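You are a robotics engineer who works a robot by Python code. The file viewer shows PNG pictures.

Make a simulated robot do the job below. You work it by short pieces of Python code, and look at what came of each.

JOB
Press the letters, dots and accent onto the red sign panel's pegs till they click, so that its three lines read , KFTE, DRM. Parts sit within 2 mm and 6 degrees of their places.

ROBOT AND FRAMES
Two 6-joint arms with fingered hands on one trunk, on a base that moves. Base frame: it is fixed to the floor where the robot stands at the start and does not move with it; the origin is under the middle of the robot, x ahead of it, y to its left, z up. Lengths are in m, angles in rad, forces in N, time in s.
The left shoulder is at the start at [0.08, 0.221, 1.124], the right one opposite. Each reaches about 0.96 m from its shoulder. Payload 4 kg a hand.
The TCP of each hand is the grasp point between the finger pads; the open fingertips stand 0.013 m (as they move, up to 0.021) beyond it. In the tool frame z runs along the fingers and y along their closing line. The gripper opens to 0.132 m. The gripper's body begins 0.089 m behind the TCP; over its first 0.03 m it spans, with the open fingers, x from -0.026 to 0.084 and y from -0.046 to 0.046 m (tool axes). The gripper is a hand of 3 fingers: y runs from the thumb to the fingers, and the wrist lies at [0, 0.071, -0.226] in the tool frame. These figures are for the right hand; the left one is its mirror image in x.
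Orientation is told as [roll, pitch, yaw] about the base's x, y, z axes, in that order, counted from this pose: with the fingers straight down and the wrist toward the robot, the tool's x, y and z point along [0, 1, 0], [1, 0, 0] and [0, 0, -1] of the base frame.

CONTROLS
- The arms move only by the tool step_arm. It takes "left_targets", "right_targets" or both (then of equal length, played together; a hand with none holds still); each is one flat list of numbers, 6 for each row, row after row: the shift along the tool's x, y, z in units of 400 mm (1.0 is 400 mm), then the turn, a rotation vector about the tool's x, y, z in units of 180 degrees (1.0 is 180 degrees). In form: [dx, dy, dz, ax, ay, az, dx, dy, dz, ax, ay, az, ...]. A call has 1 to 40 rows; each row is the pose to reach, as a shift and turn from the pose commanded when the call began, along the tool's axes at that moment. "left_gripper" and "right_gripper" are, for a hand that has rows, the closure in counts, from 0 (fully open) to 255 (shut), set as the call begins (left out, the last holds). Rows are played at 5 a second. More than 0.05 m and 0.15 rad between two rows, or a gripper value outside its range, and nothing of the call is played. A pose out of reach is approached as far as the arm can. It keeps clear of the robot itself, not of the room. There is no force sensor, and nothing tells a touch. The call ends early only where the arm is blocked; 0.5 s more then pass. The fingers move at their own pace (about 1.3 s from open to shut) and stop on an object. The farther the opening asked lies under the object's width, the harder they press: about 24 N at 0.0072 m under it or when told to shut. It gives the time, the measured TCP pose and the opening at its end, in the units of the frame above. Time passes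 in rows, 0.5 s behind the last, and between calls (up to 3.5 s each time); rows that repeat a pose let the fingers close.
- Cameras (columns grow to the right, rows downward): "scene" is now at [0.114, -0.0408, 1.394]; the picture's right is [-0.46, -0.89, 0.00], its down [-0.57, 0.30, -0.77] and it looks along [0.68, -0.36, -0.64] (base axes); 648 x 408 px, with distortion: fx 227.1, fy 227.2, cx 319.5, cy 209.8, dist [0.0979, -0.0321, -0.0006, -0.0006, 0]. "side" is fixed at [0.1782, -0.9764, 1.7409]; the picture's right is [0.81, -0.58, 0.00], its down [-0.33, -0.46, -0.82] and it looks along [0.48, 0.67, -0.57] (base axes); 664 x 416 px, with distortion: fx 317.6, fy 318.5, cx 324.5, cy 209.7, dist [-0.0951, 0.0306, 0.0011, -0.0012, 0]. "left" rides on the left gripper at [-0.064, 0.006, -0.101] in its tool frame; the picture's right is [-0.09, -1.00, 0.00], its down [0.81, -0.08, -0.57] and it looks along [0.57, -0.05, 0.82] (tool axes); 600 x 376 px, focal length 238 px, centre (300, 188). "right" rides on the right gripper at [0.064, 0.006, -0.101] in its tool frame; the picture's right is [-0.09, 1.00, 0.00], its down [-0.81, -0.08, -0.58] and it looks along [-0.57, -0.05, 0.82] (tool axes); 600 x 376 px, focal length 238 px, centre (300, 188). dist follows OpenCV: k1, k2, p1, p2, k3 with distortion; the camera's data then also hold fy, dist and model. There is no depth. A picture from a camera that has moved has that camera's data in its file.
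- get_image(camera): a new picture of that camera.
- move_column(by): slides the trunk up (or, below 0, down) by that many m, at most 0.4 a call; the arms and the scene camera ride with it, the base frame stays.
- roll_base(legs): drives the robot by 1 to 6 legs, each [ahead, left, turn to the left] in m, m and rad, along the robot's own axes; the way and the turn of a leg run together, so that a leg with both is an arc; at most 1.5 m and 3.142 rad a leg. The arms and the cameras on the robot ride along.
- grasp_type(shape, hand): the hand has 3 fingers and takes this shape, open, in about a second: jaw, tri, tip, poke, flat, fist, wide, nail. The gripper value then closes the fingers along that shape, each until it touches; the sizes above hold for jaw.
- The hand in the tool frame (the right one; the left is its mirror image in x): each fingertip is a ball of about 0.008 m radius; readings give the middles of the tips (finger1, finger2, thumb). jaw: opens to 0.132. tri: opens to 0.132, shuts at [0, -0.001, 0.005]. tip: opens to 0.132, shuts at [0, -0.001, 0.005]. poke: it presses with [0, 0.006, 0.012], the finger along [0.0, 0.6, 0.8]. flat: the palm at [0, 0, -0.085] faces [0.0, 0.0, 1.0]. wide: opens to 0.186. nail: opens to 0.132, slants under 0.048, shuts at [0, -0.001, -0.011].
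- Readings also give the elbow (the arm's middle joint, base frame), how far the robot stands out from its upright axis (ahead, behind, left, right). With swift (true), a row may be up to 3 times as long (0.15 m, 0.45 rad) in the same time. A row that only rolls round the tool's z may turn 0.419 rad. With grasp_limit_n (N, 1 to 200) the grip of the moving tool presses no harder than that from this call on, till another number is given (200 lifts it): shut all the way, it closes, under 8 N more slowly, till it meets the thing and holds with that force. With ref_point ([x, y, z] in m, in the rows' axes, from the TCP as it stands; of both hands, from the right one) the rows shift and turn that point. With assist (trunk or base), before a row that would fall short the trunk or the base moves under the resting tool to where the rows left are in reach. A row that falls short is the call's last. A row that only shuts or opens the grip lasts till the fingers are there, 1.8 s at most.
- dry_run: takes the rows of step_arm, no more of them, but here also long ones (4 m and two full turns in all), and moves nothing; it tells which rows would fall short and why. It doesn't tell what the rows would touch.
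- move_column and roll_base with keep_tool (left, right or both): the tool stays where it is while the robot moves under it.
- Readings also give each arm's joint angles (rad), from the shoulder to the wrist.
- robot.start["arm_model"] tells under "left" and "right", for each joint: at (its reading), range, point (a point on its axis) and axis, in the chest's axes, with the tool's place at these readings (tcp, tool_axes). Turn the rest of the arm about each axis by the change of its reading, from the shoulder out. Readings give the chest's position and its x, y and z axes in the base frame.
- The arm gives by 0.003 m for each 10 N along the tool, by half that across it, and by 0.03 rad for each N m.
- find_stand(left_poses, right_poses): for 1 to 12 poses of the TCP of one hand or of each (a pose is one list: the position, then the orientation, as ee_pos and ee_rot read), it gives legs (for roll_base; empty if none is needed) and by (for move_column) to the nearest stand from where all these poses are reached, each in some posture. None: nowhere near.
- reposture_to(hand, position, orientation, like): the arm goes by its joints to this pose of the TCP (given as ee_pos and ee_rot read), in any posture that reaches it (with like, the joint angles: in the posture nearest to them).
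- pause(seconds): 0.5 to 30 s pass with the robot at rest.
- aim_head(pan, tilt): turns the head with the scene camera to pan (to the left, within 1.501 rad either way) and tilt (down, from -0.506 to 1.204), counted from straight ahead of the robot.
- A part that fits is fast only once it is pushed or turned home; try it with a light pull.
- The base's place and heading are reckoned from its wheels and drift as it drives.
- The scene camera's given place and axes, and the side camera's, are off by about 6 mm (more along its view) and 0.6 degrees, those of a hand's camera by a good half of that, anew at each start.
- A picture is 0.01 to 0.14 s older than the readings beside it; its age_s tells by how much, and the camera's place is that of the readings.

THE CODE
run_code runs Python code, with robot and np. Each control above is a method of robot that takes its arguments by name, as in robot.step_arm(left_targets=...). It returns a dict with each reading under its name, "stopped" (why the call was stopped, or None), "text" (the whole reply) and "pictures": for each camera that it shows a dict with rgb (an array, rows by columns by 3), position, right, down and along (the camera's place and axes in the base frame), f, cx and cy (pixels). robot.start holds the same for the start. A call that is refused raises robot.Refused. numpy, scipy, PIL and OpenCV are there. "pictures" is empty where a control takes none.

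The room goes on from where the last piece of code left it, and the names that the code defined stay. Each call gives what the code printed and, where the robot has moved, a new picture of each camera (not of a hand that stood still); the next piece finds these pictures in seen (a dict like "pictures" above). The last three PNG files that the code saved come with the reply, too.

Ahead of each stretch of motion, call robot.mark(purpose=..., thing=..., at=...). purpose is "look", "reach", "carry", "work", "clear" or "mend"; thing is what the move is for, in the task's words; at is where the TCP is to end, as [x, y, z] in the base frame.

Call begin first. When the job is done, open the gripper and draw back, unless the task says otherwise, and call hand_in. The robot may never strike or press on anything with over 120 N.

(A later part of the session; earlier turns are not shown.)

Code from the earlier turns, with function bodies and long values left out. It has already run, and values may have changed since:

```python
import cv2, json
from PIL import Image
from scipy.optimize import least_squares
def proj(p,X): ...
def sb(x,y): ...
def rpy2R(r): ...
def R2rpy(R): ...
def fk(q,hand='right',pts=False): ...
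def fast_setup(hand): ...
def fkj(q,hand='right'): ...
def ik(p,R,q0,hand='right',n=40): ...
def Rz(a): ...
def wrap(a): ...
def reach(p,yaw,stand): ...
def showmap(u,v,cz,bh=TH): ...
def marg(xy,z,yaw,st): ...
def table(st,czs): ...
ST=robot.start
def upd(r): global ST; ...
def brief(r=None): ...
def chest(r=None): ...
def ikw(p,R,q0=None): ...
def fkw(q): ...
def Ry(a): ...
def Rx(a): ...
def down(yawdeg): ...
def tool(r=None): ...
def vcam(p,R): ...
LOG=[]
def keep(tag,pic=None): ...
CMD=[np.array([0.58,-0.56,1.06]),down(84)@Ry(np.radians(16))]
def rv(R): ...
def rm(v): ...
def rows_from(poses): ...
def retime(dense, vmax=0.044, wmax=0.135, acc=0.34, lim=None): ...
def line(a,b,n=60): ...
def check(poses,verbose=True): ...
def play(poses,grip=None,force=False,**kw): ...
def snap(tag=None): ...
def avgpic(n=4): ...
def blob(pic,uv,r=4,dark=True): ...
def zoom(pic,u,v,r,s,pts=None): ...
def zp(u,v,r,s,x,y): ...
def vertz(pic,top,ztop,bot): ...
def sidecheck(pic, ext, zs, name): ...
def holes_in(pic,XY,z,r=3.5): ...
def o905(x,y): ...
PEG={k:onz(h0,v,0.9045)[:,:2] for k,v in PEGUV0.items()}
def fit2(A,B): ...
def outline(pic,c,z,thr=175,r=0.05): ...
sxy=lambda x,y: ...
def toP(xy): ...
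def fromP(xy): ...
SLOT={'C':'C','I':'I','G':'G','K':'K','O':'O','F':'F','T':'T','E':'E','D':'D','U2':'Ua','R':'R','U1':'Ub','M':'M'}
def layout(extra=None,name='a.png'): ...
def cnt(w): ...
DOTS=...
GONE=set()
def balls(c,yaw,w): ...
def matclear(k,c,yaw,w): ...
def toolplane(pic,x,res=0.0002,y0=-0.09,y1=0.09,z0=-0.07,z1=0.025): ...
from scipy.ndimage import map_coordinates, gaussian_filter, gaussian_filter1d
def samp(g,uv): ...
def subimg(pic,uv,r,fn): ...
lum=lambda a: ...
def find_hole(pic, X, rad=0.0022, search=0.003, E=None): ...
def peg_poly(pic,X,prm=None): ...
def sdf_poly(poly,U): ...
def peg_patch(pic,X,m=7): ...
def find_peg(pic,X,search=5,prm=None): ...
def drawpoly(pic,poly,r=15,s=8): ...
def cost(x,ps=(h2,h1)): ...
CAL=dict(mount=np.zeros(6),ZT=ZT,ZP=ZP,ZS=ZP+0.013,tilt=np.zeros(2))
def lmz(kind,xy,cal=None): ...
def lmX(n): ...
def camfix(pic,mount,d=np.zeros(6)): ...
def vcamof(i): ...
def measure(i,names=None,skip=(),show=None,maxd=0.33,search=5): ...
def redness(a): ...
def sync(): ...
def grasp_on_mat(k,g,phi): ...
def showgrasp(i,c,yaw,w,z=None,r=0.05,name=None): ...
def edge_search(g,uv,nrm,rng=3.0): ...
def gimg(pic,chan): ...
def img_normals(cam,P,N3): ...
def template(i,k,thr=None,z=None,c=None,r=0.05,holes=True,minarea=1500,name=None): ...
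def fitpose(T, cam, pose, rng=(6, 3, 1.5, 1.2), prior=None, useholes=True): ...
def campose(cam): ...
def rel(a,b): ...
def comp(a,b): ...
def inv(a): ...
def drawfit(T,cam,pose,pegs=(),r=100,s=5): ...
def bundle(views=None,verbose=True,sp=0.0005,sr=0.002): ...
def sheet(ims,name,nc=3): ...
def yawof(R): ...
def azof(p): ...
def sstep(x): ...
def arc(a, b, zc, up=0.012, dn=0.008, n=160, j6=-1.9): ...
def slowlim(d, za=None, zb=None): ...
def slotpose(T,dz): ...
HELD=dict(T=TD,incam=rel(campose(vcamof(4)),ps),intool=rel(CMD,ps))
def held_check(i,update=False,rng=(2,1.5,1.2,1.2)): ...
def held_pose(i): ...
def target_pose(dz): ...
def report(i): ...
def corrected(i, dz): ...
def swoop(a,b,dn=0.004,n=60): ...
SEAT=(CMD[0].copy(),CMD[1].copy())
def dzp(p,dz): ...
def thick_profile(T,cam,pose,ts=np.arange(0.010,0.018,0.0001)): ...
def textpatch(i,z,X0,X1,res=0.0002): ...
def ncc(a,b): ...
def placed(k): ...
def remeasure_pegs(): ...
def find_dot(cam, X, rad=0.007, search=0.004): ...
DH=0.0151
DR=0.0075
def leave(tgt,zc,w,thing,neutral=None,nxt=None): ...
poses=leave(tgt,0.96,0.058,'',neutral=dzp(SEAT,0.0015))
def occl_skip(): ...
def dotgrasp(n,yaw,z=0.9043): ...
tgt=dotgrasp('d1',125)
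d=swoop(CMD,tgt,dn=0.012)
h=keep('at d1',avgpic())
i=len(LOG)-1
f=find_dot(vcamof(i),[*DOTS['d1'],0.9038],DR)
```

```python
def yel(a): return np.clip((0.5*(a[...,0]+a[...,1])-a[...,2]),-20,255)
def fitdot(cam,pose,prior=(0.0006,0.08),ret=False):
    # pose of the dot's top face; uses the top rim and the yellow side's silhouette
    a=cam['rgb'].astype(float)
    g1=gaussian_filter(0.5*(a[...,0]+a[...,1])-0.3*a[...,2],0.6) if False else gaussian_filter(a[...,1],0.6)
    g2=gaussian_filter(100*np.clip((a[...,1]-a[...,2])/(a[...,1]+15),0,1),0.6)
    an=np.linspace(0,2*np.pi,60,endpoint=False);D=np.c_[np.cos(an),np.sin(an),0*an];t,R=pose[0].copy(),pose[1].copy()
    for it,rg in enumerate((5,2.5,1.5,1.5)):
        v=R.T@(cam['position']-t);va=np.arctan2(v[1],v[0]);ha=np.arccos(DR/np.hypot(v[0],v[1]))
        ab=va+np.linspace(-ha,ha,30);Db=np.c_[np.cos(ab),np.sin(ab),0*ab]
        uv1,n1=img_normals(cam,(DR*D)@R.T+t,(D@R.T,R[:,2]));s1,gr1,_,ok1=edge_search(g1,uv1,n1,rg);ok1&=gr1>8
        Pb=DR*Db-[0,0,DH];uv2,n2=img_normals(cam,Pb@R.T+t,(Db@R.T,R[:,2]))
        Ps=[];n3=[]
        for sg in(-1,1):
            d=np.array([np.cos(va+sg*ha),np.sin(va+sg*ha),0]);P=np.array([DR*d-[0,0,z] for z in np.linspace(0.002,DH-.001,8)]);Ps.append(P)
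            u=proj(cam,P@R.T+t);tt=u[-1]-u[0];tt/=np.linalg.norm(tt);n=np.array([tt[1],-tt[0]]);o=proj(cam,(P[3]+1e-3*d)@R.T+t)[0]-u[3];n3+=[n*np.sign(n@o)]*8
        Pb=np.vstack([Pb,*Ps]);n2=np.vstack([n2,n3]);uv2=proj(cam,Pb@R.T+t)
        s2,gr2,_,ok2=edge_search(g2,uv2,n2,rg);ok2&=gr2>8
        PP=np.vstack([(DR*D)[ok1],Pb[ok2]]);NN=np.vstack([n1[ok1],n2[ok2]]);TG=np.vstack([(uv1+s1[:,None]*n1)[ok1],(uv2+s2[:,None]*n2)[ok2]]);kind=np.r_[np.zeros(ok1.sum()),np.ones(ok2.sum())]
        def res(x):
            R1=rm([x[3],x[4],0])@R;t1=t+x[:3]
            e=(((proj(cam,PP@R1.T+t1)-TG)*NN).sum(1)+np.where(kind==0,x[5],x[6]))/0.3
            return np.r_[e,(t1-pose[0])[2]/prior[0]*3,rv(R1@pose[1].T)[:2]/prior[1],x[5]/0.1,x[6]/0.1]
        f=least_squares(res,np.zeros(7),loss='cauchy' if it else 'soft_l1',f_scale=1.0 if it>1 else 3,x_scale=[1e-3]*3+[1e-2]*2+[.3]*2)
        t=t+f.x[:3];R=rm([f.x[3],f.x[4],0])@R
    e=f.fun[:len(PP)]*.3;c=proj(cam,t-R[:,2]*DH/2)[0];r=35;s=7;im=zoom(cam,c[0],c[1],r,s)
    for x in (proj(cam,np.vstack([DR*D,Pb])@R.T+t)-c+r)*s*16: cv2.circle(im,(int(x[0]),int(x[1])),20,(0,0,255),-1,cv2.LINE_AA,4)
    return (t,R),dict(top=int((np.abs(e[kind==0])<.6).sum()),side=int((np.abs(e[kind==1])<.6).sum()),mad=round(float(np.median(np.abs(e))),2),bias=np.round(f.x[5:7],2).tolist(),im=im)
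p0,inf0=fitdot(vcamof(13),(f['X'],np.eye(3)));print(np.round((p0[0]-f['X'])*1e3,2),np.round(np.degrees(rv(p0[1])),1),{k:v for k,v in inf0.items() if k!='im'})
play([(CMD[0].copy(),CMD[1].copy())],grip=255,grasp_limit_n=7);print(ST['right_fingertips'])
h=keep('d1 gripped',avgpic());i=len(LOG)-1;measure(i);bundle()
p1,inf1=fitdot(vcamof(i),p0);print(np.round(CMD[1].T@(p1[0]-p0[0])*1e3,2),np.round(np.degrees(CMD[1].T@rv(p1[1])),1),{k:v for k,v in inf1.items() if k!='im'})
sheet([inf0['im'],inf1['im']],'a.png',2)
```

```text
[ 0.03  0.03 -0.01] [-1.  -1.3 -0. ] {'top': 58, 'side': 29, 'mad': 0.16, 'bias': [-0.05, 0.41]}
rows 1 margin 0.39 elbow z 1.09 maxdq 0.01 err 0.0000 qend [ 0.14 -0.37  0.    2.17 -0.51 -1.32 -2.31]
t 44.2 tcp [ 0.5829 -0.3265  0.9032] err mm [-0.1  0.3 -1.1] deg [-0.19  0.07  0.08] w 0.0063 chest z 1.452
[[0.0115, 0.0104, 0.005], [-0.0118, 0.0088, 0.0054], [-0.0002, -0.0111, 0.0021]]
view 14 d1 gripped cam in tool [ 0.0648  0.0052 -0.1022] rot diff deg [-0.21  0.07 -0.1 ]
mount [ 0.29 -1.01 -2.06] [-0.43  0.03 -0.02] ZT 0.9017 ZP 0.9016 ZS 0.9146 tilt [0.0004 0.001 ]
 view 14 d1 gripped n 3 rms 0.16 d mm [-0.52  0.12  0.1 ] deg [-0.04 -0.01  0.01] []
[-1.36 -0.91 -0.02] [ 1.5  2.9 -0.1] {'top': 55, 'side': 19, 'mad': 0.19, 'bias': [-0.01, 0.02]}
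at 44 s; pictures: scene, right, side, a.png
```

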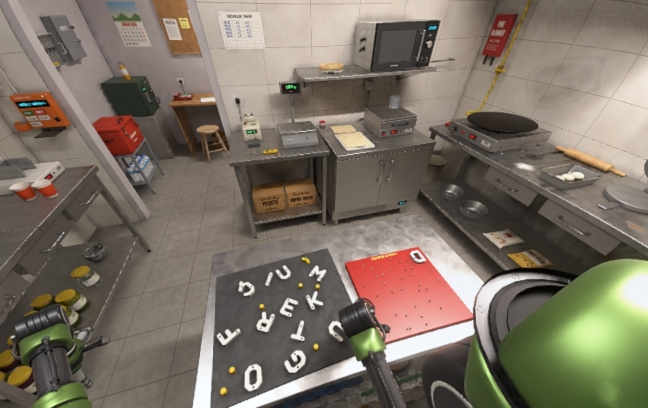

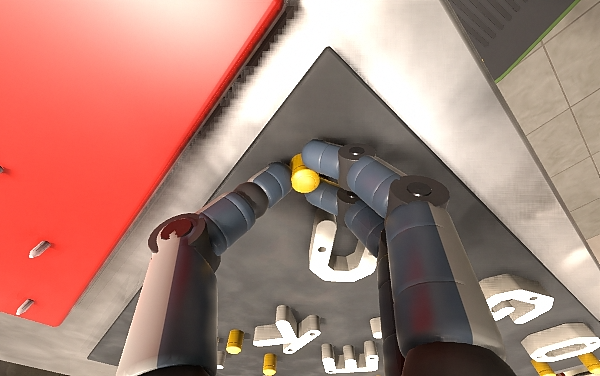

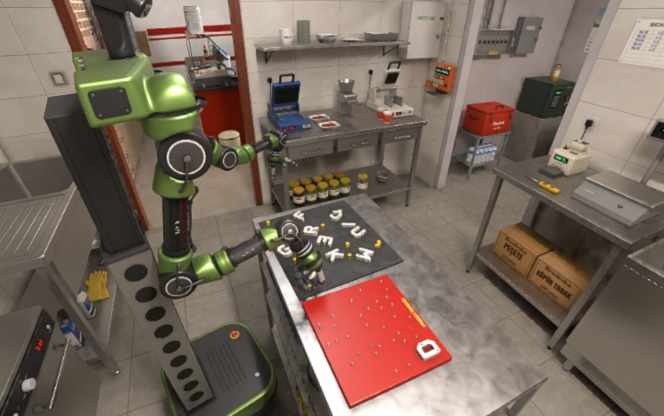

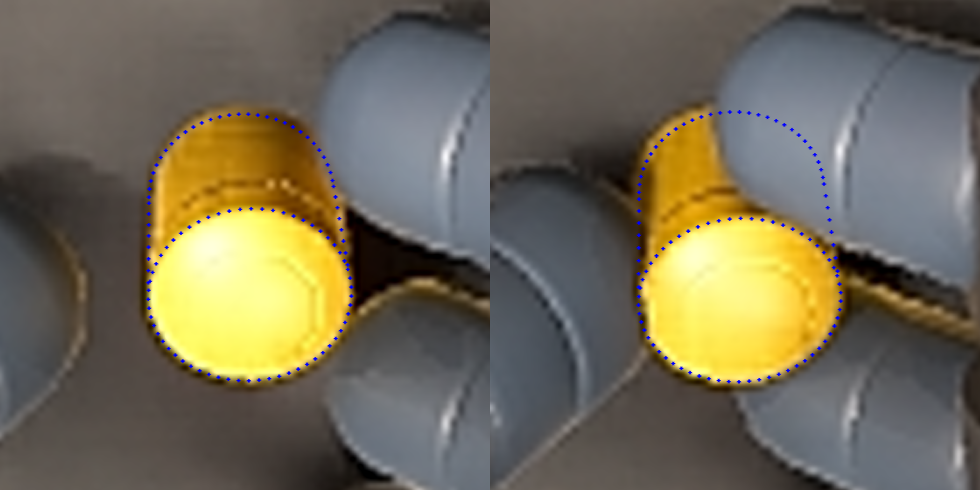

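```python
def fitdot(cam,pose,prior=(0.0006,0.08),rng=(5,2.5,1.5,1.5)):
    a=cam['rgb'].astype(float)
    g1=gaussian_filter(a[...,1],0.6)
    g2=gaussian_filter(np.clip(a[...,1]-a[...,2],0,None),0.6)
    an=np.linspace(0,2*np.pi,60,endpoint=False);D=np.c_[np.cos(an),np.sin(an),0*an];t,R=pose[0].copy(),pose[1].copy()
    for it,rg in enumerate(rng):
        v=R.T@(cam['position']-t);va=np.arctan2(v[1],v[0]);ha=np.arccos(DR/np.hypot(v[0],v[1]))
        ab=va+np.linspace(-ha,ha,30);Db=np.c_[np.cos(ab),np.sin(ab),0*ab]
        uv1,n1=img_normals(cam,(DR*D)@R.T+t,(D@R.T,R[:,2]));s1,gr1,_,ok1=edge_search(g1,uv1,n1,rg);ok1&=gr1>4
        Pb=DR*Db-[0,0,DH];uv2,n2=img_normals(cam,Pb@R.T+t,(Db@R.T,R[:,2]))
        Ps=[];n3=[]
        for sg in(-1,1):
            d=np.array([np.cos(va+sg*ha),np.sin(va+sg*ha),0]);P=np.array([DR*d-[0,0,z] for z in np.linspace(0.004,DH-.001,8)]);Ps.append(P)
            u=proj(cam,P@R.T+t);tt=u[-1]-u[0];tt/=np.linalg.norm(tt);n=np.array([tt[1],-tt[0]]);o=proj(cam,(P[3]+1e-3*d)@R.T+t)[0]-u[3];n3+=[n*np.sign(n@o)]*8
        Pb=np.vstack([Pb,*Ps]);n2=np.vstack([n2,n3]);uv2=proj(cam,Pb@R.T+t)
        s2,gr2,_,ok2=edge_search(g2,uv2,n2,min(rg,3));ok2&=gr2>3
        lat=(uv2-proj(cam,t)[0])[:,0];ok2&=lat<-1      # finger1 hides the other side
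        PP=np.vstack([(DR*D)[ok1],Pb[ok2]]);NN=np.vstack([n1[ok1],n2[ok2]]);TG=np.vstack([(uv1+s1[:,None]*n1)[ok1],(uv2+s2[:,None]*n2)[ok2]]);kind=np.r_[np.zeros(ok1.sum()),np.ones(ok2.sum())]
        def res(x):
            R1=rm([x[3],x[4],0])@R;t1=t+x[:3]
            e=(((proj(cam,PP@R1.T+t1)-TG)*NN).sum(1)+np.where(kind==0,x[5],x[6]))/0.3
            return np.r_[e,rv(R1@pose[1].T)[:2]/prior[1]]
        f=least_squares(lambda y:res(np.r_[y[0],y[1],0,y[2],y[3],y[4],0]),np.zeros(5),loss='cauchy' if it else 'soft_l1',f_scale=1.0 if it>1 else 3,x_scale=[1e-3]*2+[1e-2]*2+[.3])
        t=t+[f.x[0],f.x[1],0];R=rm([f.x[2],f.x[3],0])@R
    e=f.fun[:len(PP)]*.3;c=proj(cam,t-R[:,2]*DH/2)[0];r=35;s=7;im=zoom(cam,c[0],c[1],r,s)
    for x in (proj(cam,np.vstack([DR*D,Pb])@R.T+t)-c+r)*s*16: cv2.circle(im,(int(x[0]),int(x[1])),20,(0,0,255),-1,cv2.LINE_AA,4)
    return (t,R),dict(top=int((np.abs(e[kind==0])<.6).sum()),side=int((np.abs(e[kind==1])<.6).sum()),mad=round(float(np.median(np.abs(e))),2),bias=round(f.x[4],2),im=im)
noim=lambda d:{k:v for k,v in d.items() if k!='im'}
X0=np.array([*DOTS['d1'],0.9038])
for i in (12,13,14):
    p1,inf1=fitdot(vcamof(i),(X0,np.eye(3)));print(i,np.round(CMD[1].T@(p1[0]-X0)*1e3,2),np.round(np.degrees(CMD[1].T@rv(p1[1])),1),noim(inf1))
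Image.fromarray(inf1['im']).save('a.png')
pD=comp(campose(vcamof(11)),HELD['incam']);print('D top',pD[0],lmz('peg',pD[0][:2])-.0055)
SEATOFF=pD[0][2]-(lmz('peg',pD[0][:2])-.0055);print(SEATOFF)
def slotpose(T,dz):
    th,R,t=fit2(T['H'],PEG[SLOT[T['k']]]);return np.r_[t,lmz('peg',t)-0.0055+SEATOFF+dz],Rz(th)
def hold_dot(n,i,pose,peg,yaw):
    global HELD
    dy=np.radians(yaw)-yawof(CMD[1])
    HELD=dict(T=dict(k=n,H=None),th=DH,incam=rel(campose(vcamof(i)),pose),intool=rel(CMD,pose),peg=peg,
      goal=lambda dz:(np.r_[PEG[peg][0],lmz('peg',PEG[peg][0])-0.0055+SEATOFF+0.002+dz],Rz(dy)))
    GONE.add(n)
def dot_check(i,update=True):
    cam=vcamof(i);p0=held_pose(i);p1,inf=fitdot(cam,p0,prior=(0.0006,0.04),rng=(3,2,1.5,1.5))
    print('in hand: shift',np.round(CMD[1].T@(p1[0]-p0[0])*1e3,2),'deg',np.round(np.degrees(CMD[1].T@rv(p1[1]@p0[1].T)),1),noim(inf))
    if update: HELD['incam']=rel(campose(cam),p1)
    return inf['im']
hold_dot('d1',14,p1,'dUa2',85)
goal=comp(target_pose(0.0107+0.004),inv(HELD['intool']));print(goal[0],np.degrees(R2rpy(goal[1])))
d=arc(CMD,goal,0.95,up=0.016,dn=0.006)
print(check(retime(d,lim=slowlim(d,za=1,zb=1))))
```

```text
12 [-0.03 -0.11  0.  ] [-0.9  0.7  0. ] {'top': 60, 'side': 22, 'mad': 0.07, 'bias': np.float64(0.07)}
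13 [-0.33  0.87  0.  ] [-0.8  1.4  0. ] {'top': 58, 'side': 23, 'mad': 0.09, 'bias': np.float64(0.06)}
14 [-1.65  0.03  0.  ] [1.4 5.6 0.1] {'top': 51, 'side': 15, 'mad': 0.22, 'bias': np.float64(0.2)}
D top [ 0.72416218 -0.73376959  0.91565411] 0.9012887645390054
0.014365343655345142
[ 0.69067902 -0.64546231  0.93270787] [-5.61013395 -1.41341919 85.17006556]
rows 14 margin 0.32 elbow z 1.08 maxdq 0.12 err 0.0000 qend [ 0.75  0.35  0.    1.47 -0.48 -1.33 -2.2 ]
True
at 44 s; pictures: a.png
```

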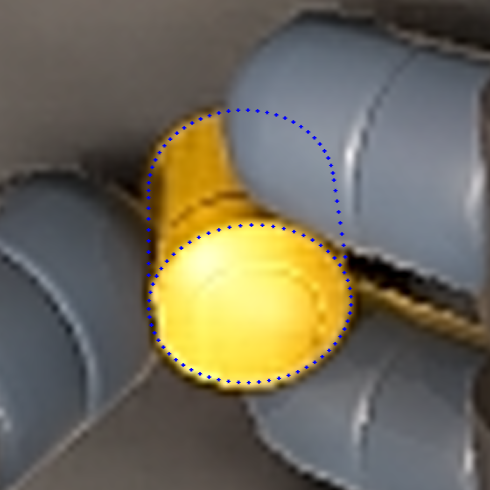

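```python
def lmz(kind,xy,cal=None):
    cal=cal or CAL
    return {'peg':cal['ZP']+0.0055,'mat':cal['ZT'],'set':cal['ZS']}[kind]+(np.array(xy)-[0.7,-0.4])@cal['tilt']
robot.mark(purpose='carry',thing='a dot',at=(goal[0]-[0,0,0.0147]).tolist())
play(retime(d,lim=slowlim(d,za=1,zb=1)));print(ST['right_fingertips'])
keep('d1 over peg',avgpic());i=len(LOG)-1;measure(i,skip=('p_dUa2',),show='b.png');bundle()
Image.fromarray(dot_check(i)).save('a.png');report(i)
```

```text
rows 14 margin 0.32 elbow z 1.08 maxdq 0.12 err 0.0000 qend [ 0.75  0.35  0.    1.47 -0.48 -1.33 -2.2 ]
t 48.5 tcp [ 0.6912 -0.6451  0.9315] err mm [ 0.5  0.4 -1.2] deg [ 0.03  0.11 -0.08] w 0.0056 chest z 1.4515
[[0.0128, 0.0096, 0.0052], [-0.0118, 0.0088, 0.0054], [-0.0002, -0.0111, 0.0021]]
view 15 d1 over peg cam in tool [ 0.0643  0.0046 -0.1028] rot diff deg [-0.28  0.04 -0.14]
mount [ 0.48 -1.1  -2.08] [-0.4   0.01 -0.03] ZT 0.9017 ZP 0.9016 ZS 0.9146 tilt [0.0003 0.0006]
 view 15 d1 over peg n 10 rms 0.34 d mm [ 0.37  0.67 -0.48] deg [0.02 0.09 0.01] []
in hand: shift [-0.31  0.27  0.04] deg [ 5.9 -0.3 -0.6] {'top': 30, 'side': 15, 'mad': 0.26, 'bias': np.float64(0.16)}
above seat 14.31 mm hole-peg xy mm [[1.72, -1.22]] tilt/yaw deg [-5.67  0.25 -0.1 ]
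at 49 s; pictures: scene, right, side, b.png, a.png
```

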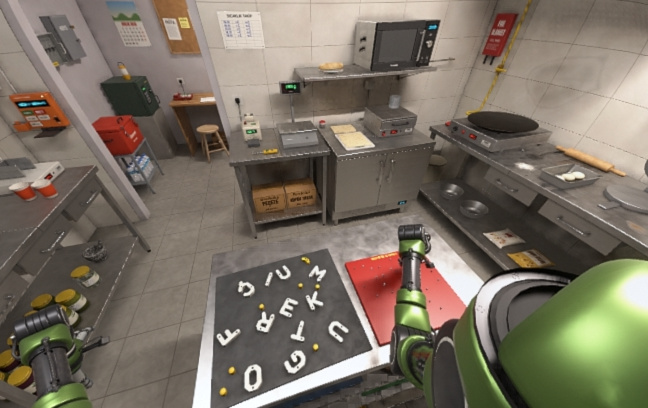

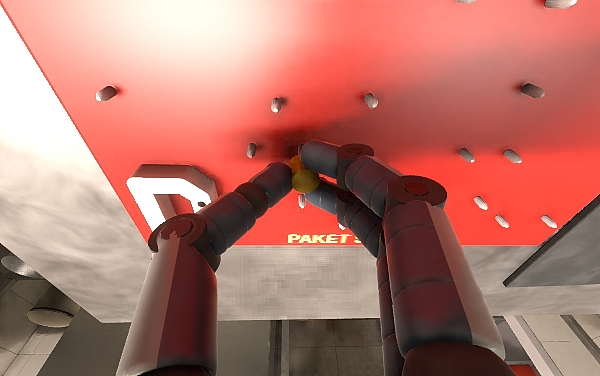

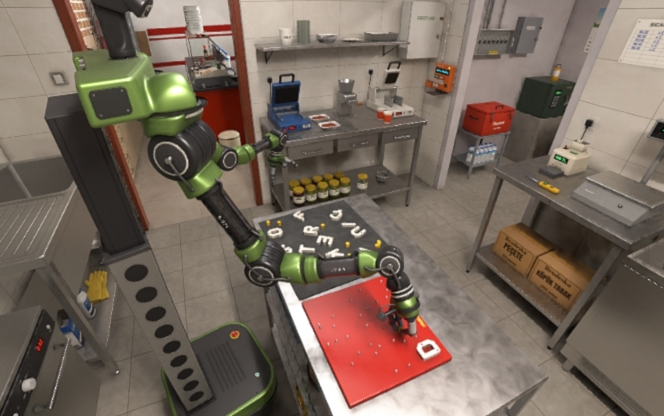

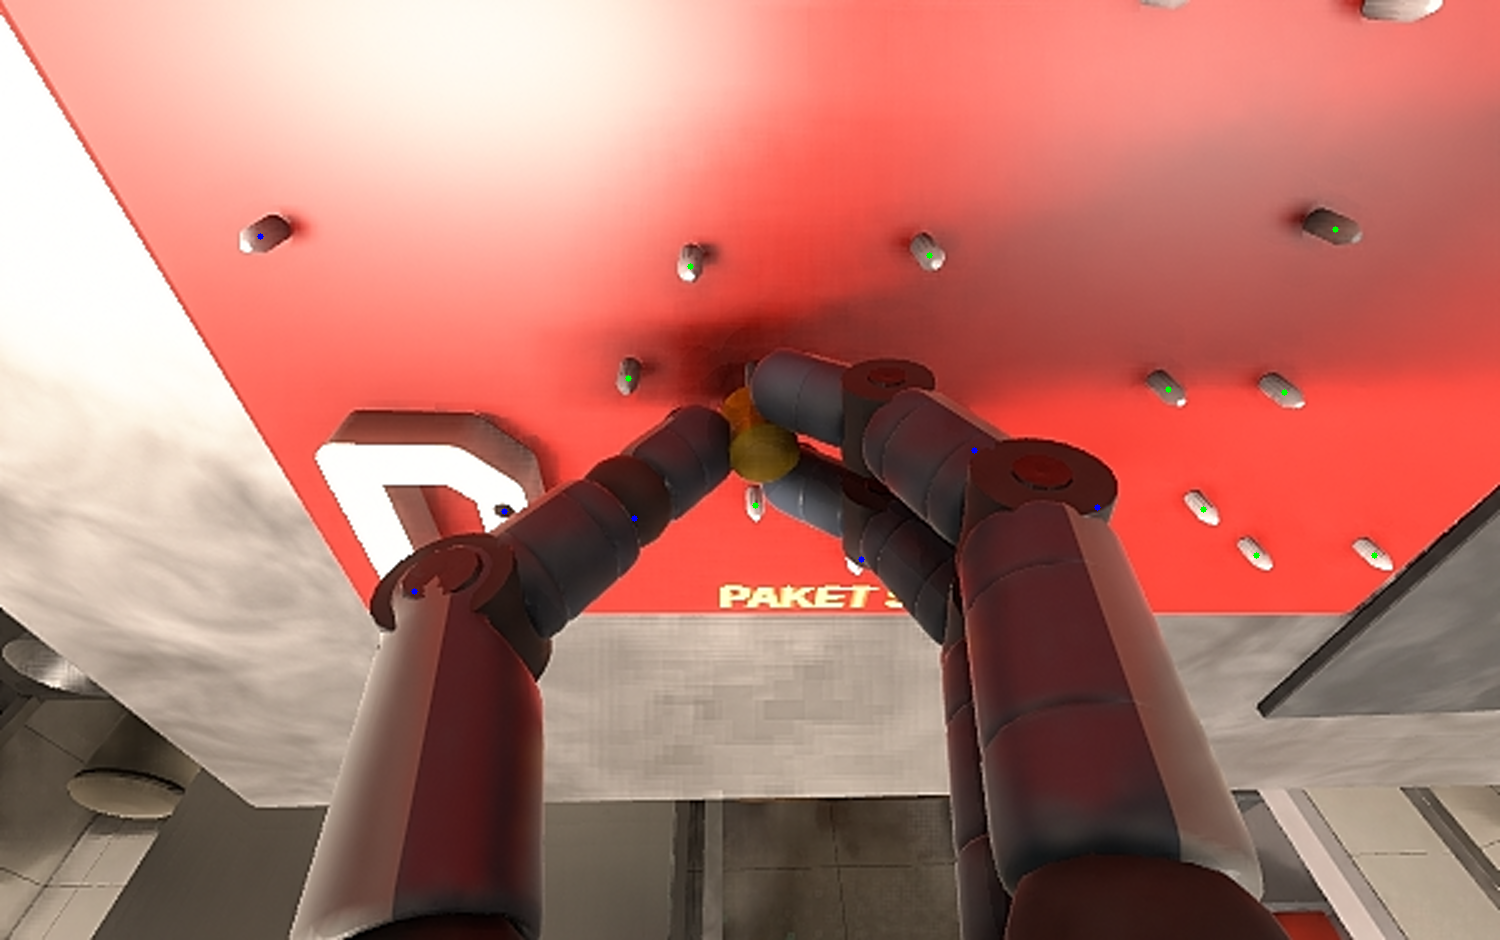

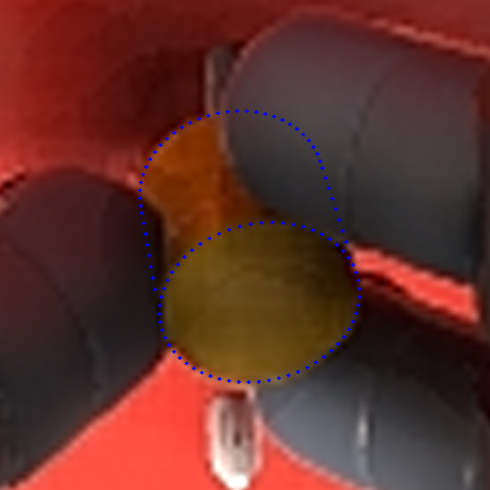

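```python
def bright(im,g=0.55): return (255*(im/255.)**g).astype(np.uint8)
g=corrected(15,0.0107+0.002);print(g[0],np.degrees(R2rpy(g[1])))
play(line(CMD,g,3)[1:]);print(ST['right_fingertips'])
keep('d1 over peg 2',avgpic(6));i=len(LOG)-1;measure(i,skip=('p_dUa2',));bundle()
im=dot_check(i);report(i)
cam=vcamof(i);p=held_pose(i);c=proj(cam,p[0]-p[1][:,2]*DH/2)[0]
cv2.polylines(im,[((peg_poly(cam,lmX('p_dUa2_0')-[0,0,.0055])-c+35)*7*16).astype(np.int32)],True,(0,255,255),1,cv2.LINE_AA,4)
sheet([bright(im),bright(zoom(cam,c[0],c[1],35,7))],'a.png',2)
```

```text
[ 0.68889987 -0.64578309  0.93080262] [-5.38315174 -7.08859514 85.25648812]
rows 2 margin 0.63 elbow z 1.11 maxdq 0.04 err 0.0000 qend [ 0.79  0.38  0.    1.43 -0.39 -1.37 -2.24]
t 49.6 tcp [ 0.6906 -0.6453  0.9315] err mm [1.7 0.5 0.7] deg [ 0.13 -0.07 -0.18] w 0.0051 chest z 1.4515
[[0.0128, 0.0096, 0.0052], [-0.0115, 0.0081, 0.0049], [0.0002, -0.0112, 0.0031]]
view 16 d1 over peg 2 cam in tool [ 0.0652  0.0047 -0.1007] rot diff deg [-0.18 -0.01 -0.08]
mount [ 0.36 -1.11 -2.15] [-0.38 -0.   -0.04] ZT 0.9017 ZP 0.9017 ZS 0.9147 tilt [0.0005 0.0005]
 view 16 d1 over peg 2 n 10 rms 0.32 d mm [-0.19  0.21 -0.03] deg [-0.08  0.12  0.12] []
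in hand: shift [ 0.02 -0.45 -0.06] deg [-0.4 -0.1  0. ] {'top': 35, 'side': 14, 'mad': 0.36, 'bias': np.float64(0.19)}
above seat 12.80 mm hole-peg xy mm [[-0.03, -0.73]] tilt/yaw deg [ 0.26 -0.33 -0.07]
at 50 s; pictures: scene, right, side, a.png
```

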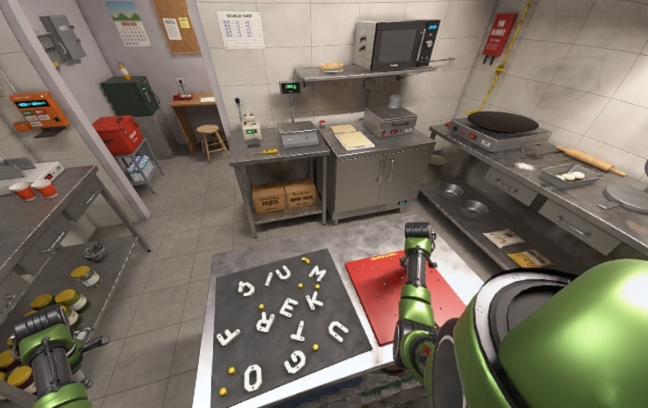

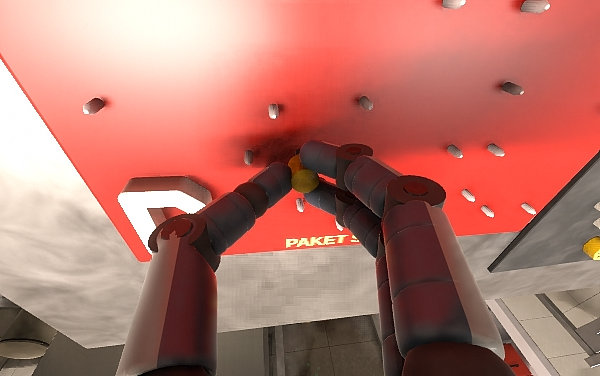

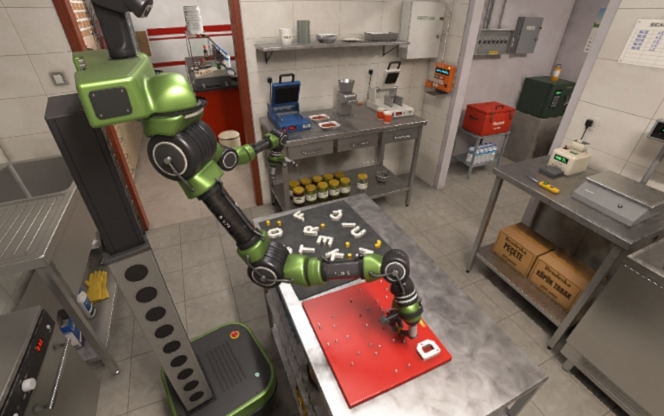

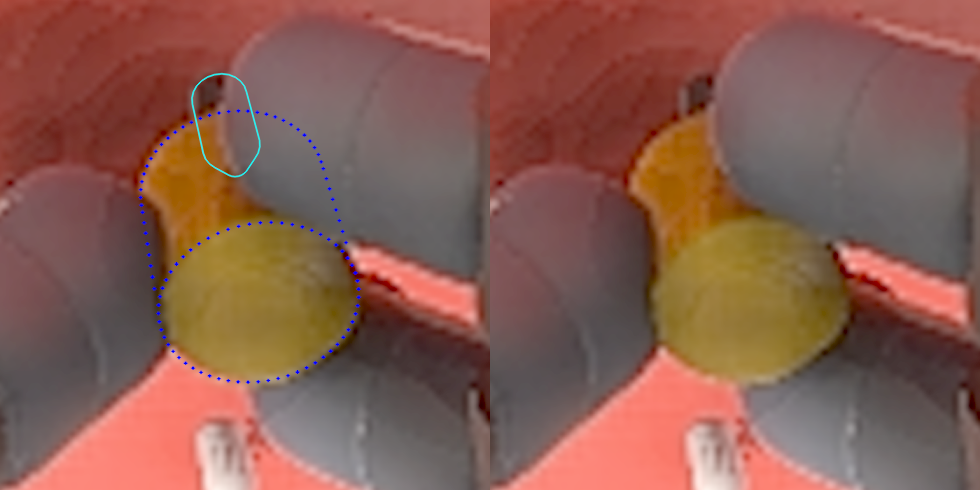

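```python
def insert(i,thing,n=4,**kw):
    global SEAT
    g1=corrected(i,0.0112);g0=corrected(i,0.0);SEAT=g0
    robot.mark(purpose='work',thing=thing,at=g0[0].tolist())
    play([g1]+line(g1,g0,n+1)[1:],**kw)
insert(16,'a dot');print(ST['right_fingertips'])
keep('d1 lowered',avgpic());i=len(LOG)-1;measure(i,skip=('p_dUa2',));bundle()
im=dot_check(i);report(i);cam=vcamof(i);p=held_pose(i);c=proj(cam,p[0]-p[1][:,2]*DH/2)[0]
sheet([bright(im),bright(zoom(cam,c[0],c[1],35,7))],'a.png',2)
```

```text
rows 5 margin 0.64 elbow z 1.12 maxdq 0.01 err 0.0000 qend [ 0.78  0.38  0.    1.4  -0.4  -1.34 -2.23]
t 50.9 tcp [ 0.6891 -0.6451  0.9183] err mm [ 0.1 -0.1  0.3] deg [ 0.06 -0.15 -0.22] w 0.005 chest z 1.4515
[[0.0128, 0.0096, 0.0052], [-0.0115, 0.0081, 0.0049], [0.0002, -0.0112, 0.0031]]
view 17 d1 lowered cam in tool [ 0.0642  0.006  -0.1022] rot diff deg [-0.01  0.11 -0.17]
mount [ 0.48 -1.11 -2.11] [-0.36 -0.02 -0.03] ZT 0.9017 ZP 0.9016 ZS 0.9146 tilt [0.0006 0.0003]
 view 17 d1 lowered n 10 rms 0.49 d mm [ 0.4  -0.   -0.25] deg [ 0.08  0.04 -0.02] []
in hand: shift [-0.01 -0.03 -0.  ] deg [-0.1  0.  -0. ] {'top': 33, 'side': 13, 'mad': 0.35, 'bias': np.float64(0.18)}
above seat 1.00 mm hole-peg xy mm [[-0.13, 0.14]] tilt/yaw deg [-0.01  0.03 -0.08]
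at 51 s; pictures: scene, right, side, a.png
```

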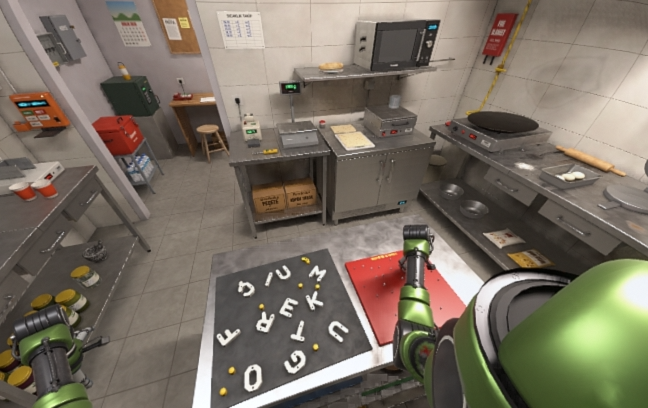

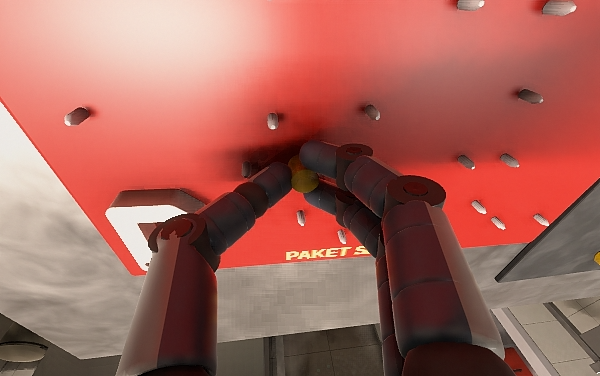

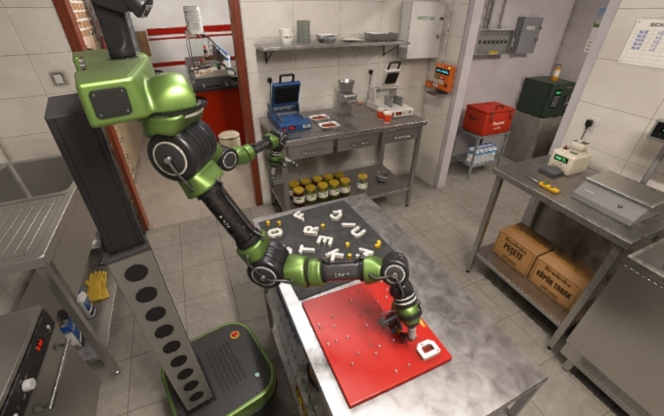

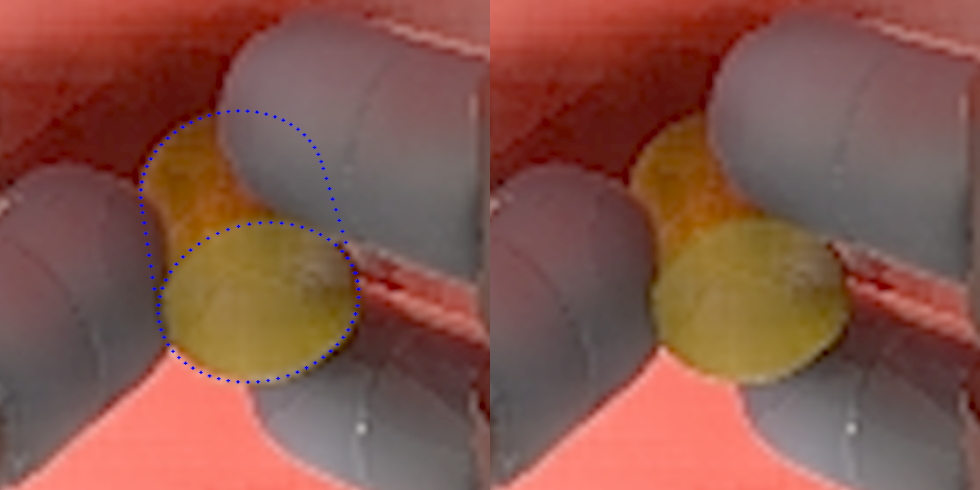

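```python
play([dzp(SEAT,-0.0025),dzp(SEAT,-0.0055)],grip=255,grasp_limit_n=12);print(ST['right_fingertips'])
keep('d1 pressed',avgpic());i=len(LOG)-1;measure(i,skip=('p_dUa2',));bundle()
im=dot_check(i,update=False);report(i);cam=vcamof(i)
sheet([bright(im),bright(zoom(cam,c[0],c[1],35,7))],'a.png',2)
```

```text
rows 2 margin 0.67 elbow z 1.12 maxdq 0.02 err 0.0000 qend [ 0.78  0.38  0.    1.38 -0.4  -1.33 -2.22]
t 51.7 tcp [ 0.6894 -0.6465  0.9169] err mm [ 0.4 -1.5  4.4] deg [-0.28 -0.18 -0.12] w 0.0046 chest z 1.4525
[[0.0122, 0.0081, 0.0043], [-0.0115, 0.0081, 0.0049], [-0.0003, -0.0112, 0.0028]]
view 18 d1 pressed cam in tool [ 0.0642  0.0063 -0.1016] rot diff deg [-0.08 -0.17  0.03]
mount [ 0.48 -1.14 -2.14] [-0.33 -0.03 -0.03] ZT 0.9017 ZP 0.9016 ZS 0.9146 tilt [ 0.0006 -0.    ]
 view 18 d1 pressed n 11 rms 0.48 d mm [-0.05  0.47 -0.12] deg [0.07 0.16 0.1 ] []
in hand: shift [-0.01  0.96  0.12] deg [0.6 0.7 0. ] {'top': 32, 'side': 14, 'mad': 0.37, 'bias': np.float64(0.27)}
above seat -0.73 mm hole-peg xy mm [[0.03, -0.51]] tilt/yaw deg [-0.31 -0.12 -0.09]
at 52 s; pictures: scene, side, a.png
```

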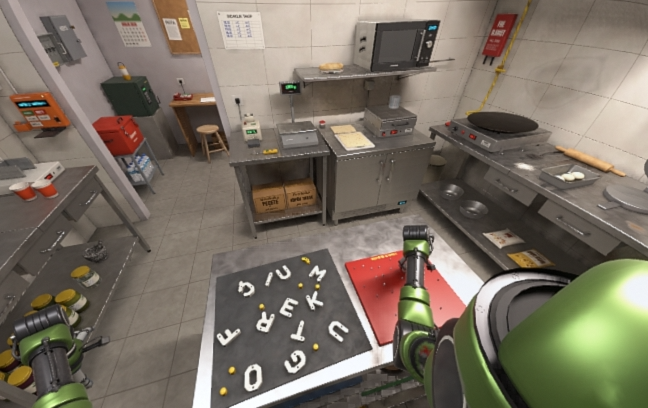

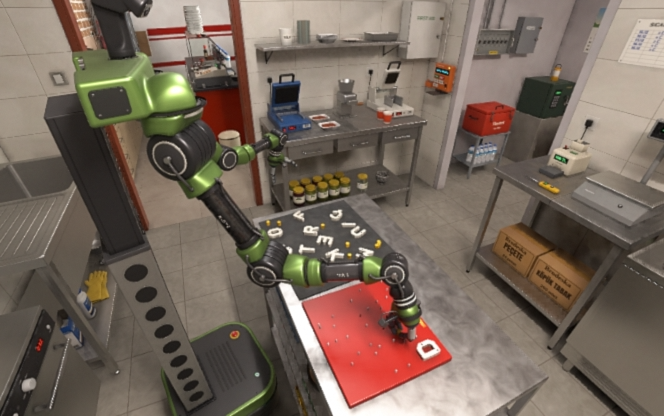

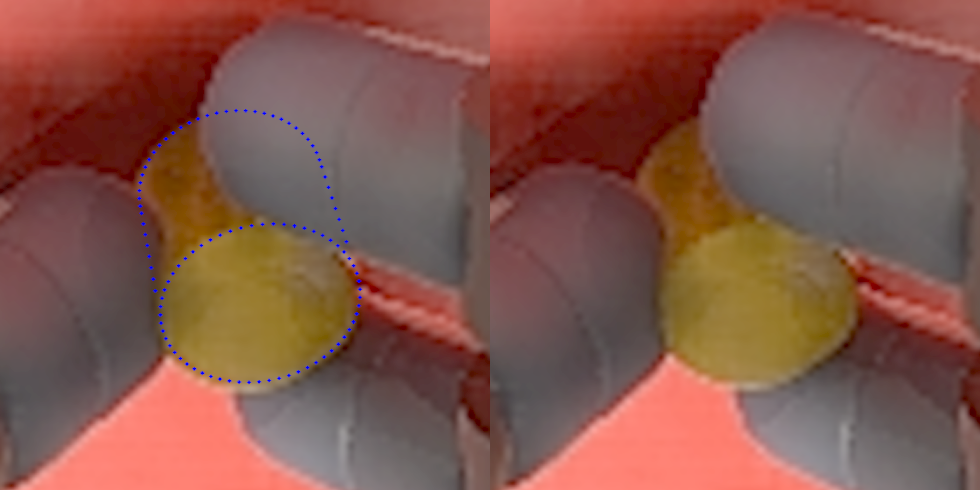

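```python
play([dzp(SEAT,-0.001),dzp(SEAT,0.0017)]);print(ST['right_fingertips'])
keep('d1 pulled',avgpic());i=len(LOG)-1;measure(i,skip=('p_dUa2',));bundle()
im=dot_check(i,update=False);report(i);cam=vcamof(i)
for j in (15,16,17,18,19): print(j,np.round((vcamof(j)['position']-vcamof(17)['position'])*1e3,2))
sheet([bright(im),bright(zoom(cam,c[0],c[1],35,7))],'a.png',2)
```

```text
rows 2 margin 0.66 elbow z 1.12 maxdq 0.01 err 0.0000 qend [ 0.78  0.38  0.    1.39 -0.4  -1.34 -2.23]
t 52.8 tcp [ 0.6893 -0.6443  0.9197] err mm [ 0.3  0.7 -0. ] deg [-0.05 -0.08 -0.16] w 0.0046 chest z 1.4516
[[0.0122, 0.0081, 0.0043], [-0.0115, 0.0081, 0.0049], [0.0002, -0.0113, 0.0027]]
view 19 d1 pulled cam in tool [ 0.0639  0.0058 -0.1003] rot diff deg [-0.15  0.03 -0.01]
mount [ 0.41 -1.07 -2.16] [-0.33 -0.03 -0.03] ZT 0.9017 ZP 0.9016 ZS 0.9146 tilt [0.0006 0.    ]
 view 19 d1 pulled n 11 rms 0.37 d mm [-0.41 -0.71  0.16] deg [0.01 0.04 0.07] []
in hand: shift [-0.04  0.35  0.05] deg [-0.7  1.   0.2] {'top': 30, 'side': 12, 'mad': 0.5, 'bias': np.float64(-0.03)}
above seat 0.99 mm hole-peg xy mm [[-0.31, 0.14]] tilt/yaw deg [-0.03  0.05 -0.1 ]
15 [ 2.05  8.38 13.07]
16 [-0.58 -1.49 11.38]
17 [0. 0. 0.]
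18 [-0.15 -0.08 -1.89]
19 [-0.15  0.04  0.04]
at 53 s; pictures: scene, side, a.png
```

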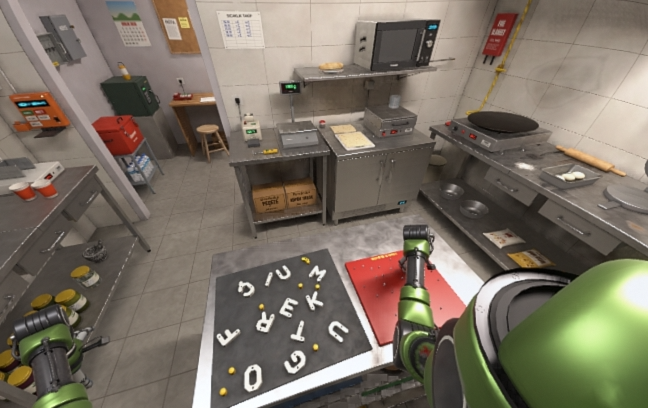

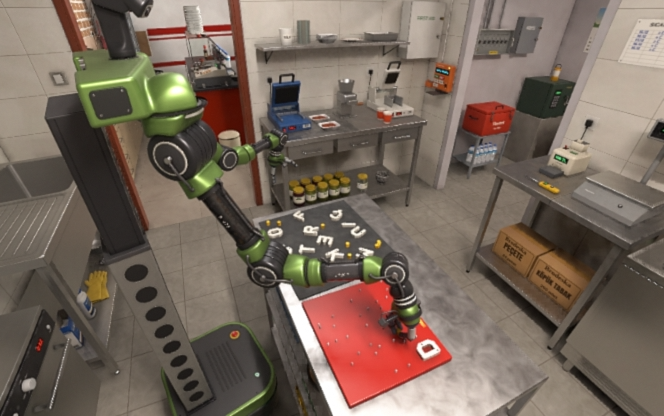

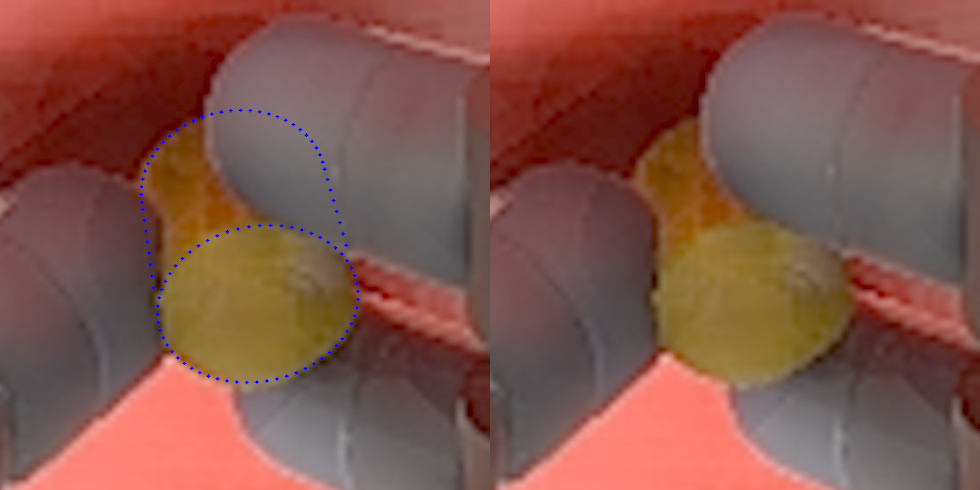

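```python
robot.mark(purpose='work',thing='a dot',at=SEAT[0].tolist())
play([dzp(SEAT,-0.002),dzp(SEAT,-0.006),dzp(SEAT,-0.0095)],grip=255,grasp_limit_n=200);print(ST['right_fingertips'])
keep('d1 pressed 2',avgpic());i=len(LOG)-1;measure(i,skip=('p_dUa2',));bundle()
im=dot_check(i,update=False);report(i);cam=vcamof(i)
for j in (17,18,19,20): print(j,np.round((vcamof(j)['position']-vcamof(17)['position'])*1e3,2))
sheet([bright(zoom(vcamof(j),c[0],c[1],35,7)) for j in (18,19,20)],'a.png',3)
```

```text
rows 3 margin 0.67 elbow z 1.12 maxdq 0.02 err 0.0000 qend [ 0.78  0.38  0.    1.37 -0.4  -1.32 -2.22]
t 53.9 tcp [ 0.6887 -0.6476  0.9161] err mm [-0.3 -2.6  7.6] deg [-0.16 -0.07 -0.16] w 0.0052 chest z 1.4526
[[0.0123, 0.0062, 0.0041], [-0.0122, 0.0049, 0.0041], [-0.0002, -0.0093, 0.0019]]
view 20 d1 pressed 2 cam in tool [ 0.0641  0.0073 -0.1008] rot diff deg [-0.08 -0.05  0.01]
mount [ 0.44 -1.04 -2.17] [-0.32 -0.04 -0.03] ZT 0.9017 ZP 0.9016 ZS 0.9146 tilt [0.0008 0.    ]
 view 20 d1 pressed 2 n 12 rms 0.63 d mm [ 0.15  0.15 -0.02] deg [-0.07  0.07  0.07] []
in hand: shift [-1.81  1.16  0.3 ] deg [ 0.9  0.4 -0. ] {'top': 31, 'side': 6, 'mad': 0.25, 'bias': np.float64(0.0)}
above seat -2.14 mm hole-peg xy mm [[-0.3, -1.2]] tilt/yaw deg [-0.32  0.03 -0.14]
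17 [0. 0. 0.]
18 [-0.15 -0.08 -1.9 ]
19 [-0.16  0.04  0.03]
20 [-0.19 -0.67 -3.15]
at 54 s; pictures: scene, right, side, a.png
```

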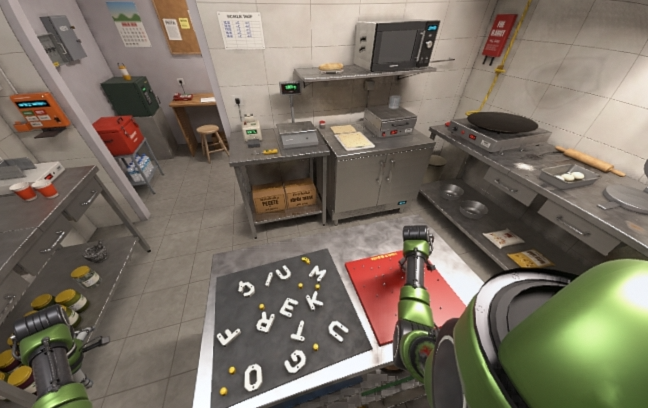

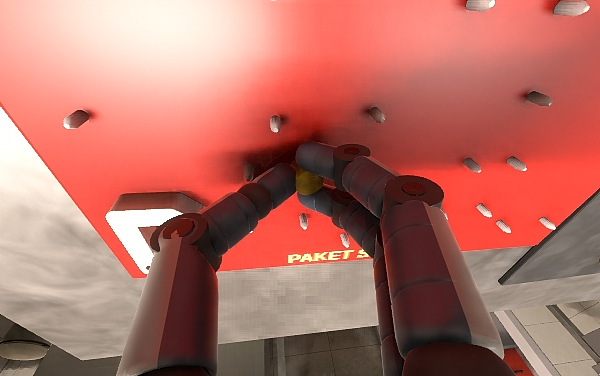

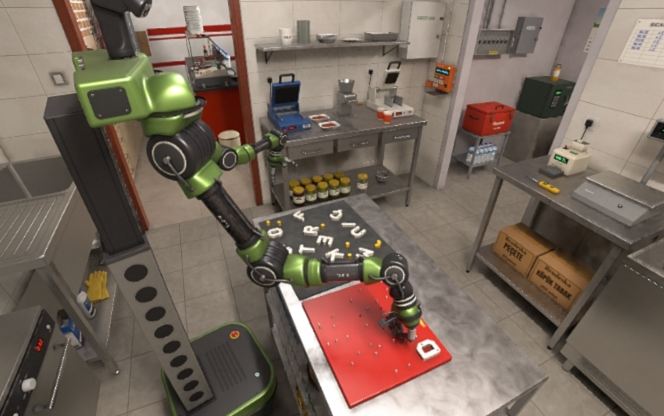

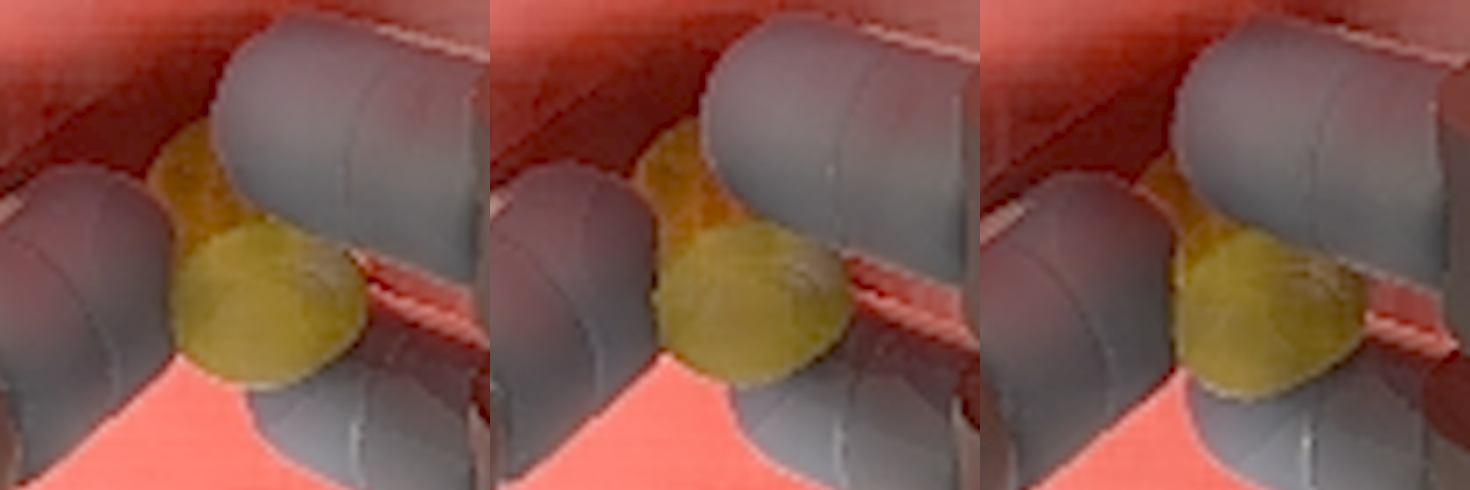

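```python
play([dzp(SEAT,-0.003),dzp(SEAT,0.0008)]);print(ST['right_fingertips'])
keep('d1 pulled 2',avgpic());i=len(LOG)-1;measure(i,skip=('p_dUa2',));bundle()
for j in (17,18,19,20,21): print(j,np.round((vcamof(j)['position']-vcamof(17)['position'])*1e3,2))
sheet([bright(zoom(vcamof(j),c[0],c[1],35,7)) for j in (19,20,21)],'a.png',3)
```

```text
rows 2 margin 0.67 elbow z 1.12 maxdq 0.01 err 0.0000 qend [ 0.78  0.38  0.    1.39 -0.4  -1.34 -2.22]
t 54.9 tcp [ 0.6896 -0.6462  0.918 ] err mm [ 0.6 -1.2 -0.8] deg [ 0.06 -0.15 -0.17] w 0.005 chest z 1.4503
[[0.0119, 0.0057, 0.0041], [-0.0122, 0.0049, 0.0041], [-0.0002, -0.0093, 0.0019]]
view 21 d1 pulled 2 cam in tool [ 0.0655  0.007  -0.1014] rot diff deg [ 0.03  0.15 -0.1 ]
mount [ 0.49 -0.94 -2.11] [-0.31 -0.03 -0.03] ZT 0.9017 ZP 0.9016 ZS 0.9146 tilt [0.0009 0.0001]
 view 21 d1 pulled 2 n 12 rms 0.49 d mm [ 0.81 -0.6   0.29] deg [ 0.01 -0.01 -0.01] []
17 [0. 0. 0.]
18 [-0.15 -0.08 -1.9 ]
19 [-0.15  0.03  0.03]
20 [-0.16 -0.69 -3.2 ]
21 [-0.24 -0.69 -0.5 ]
at 55 s; pictures: scene, side, a.png
```

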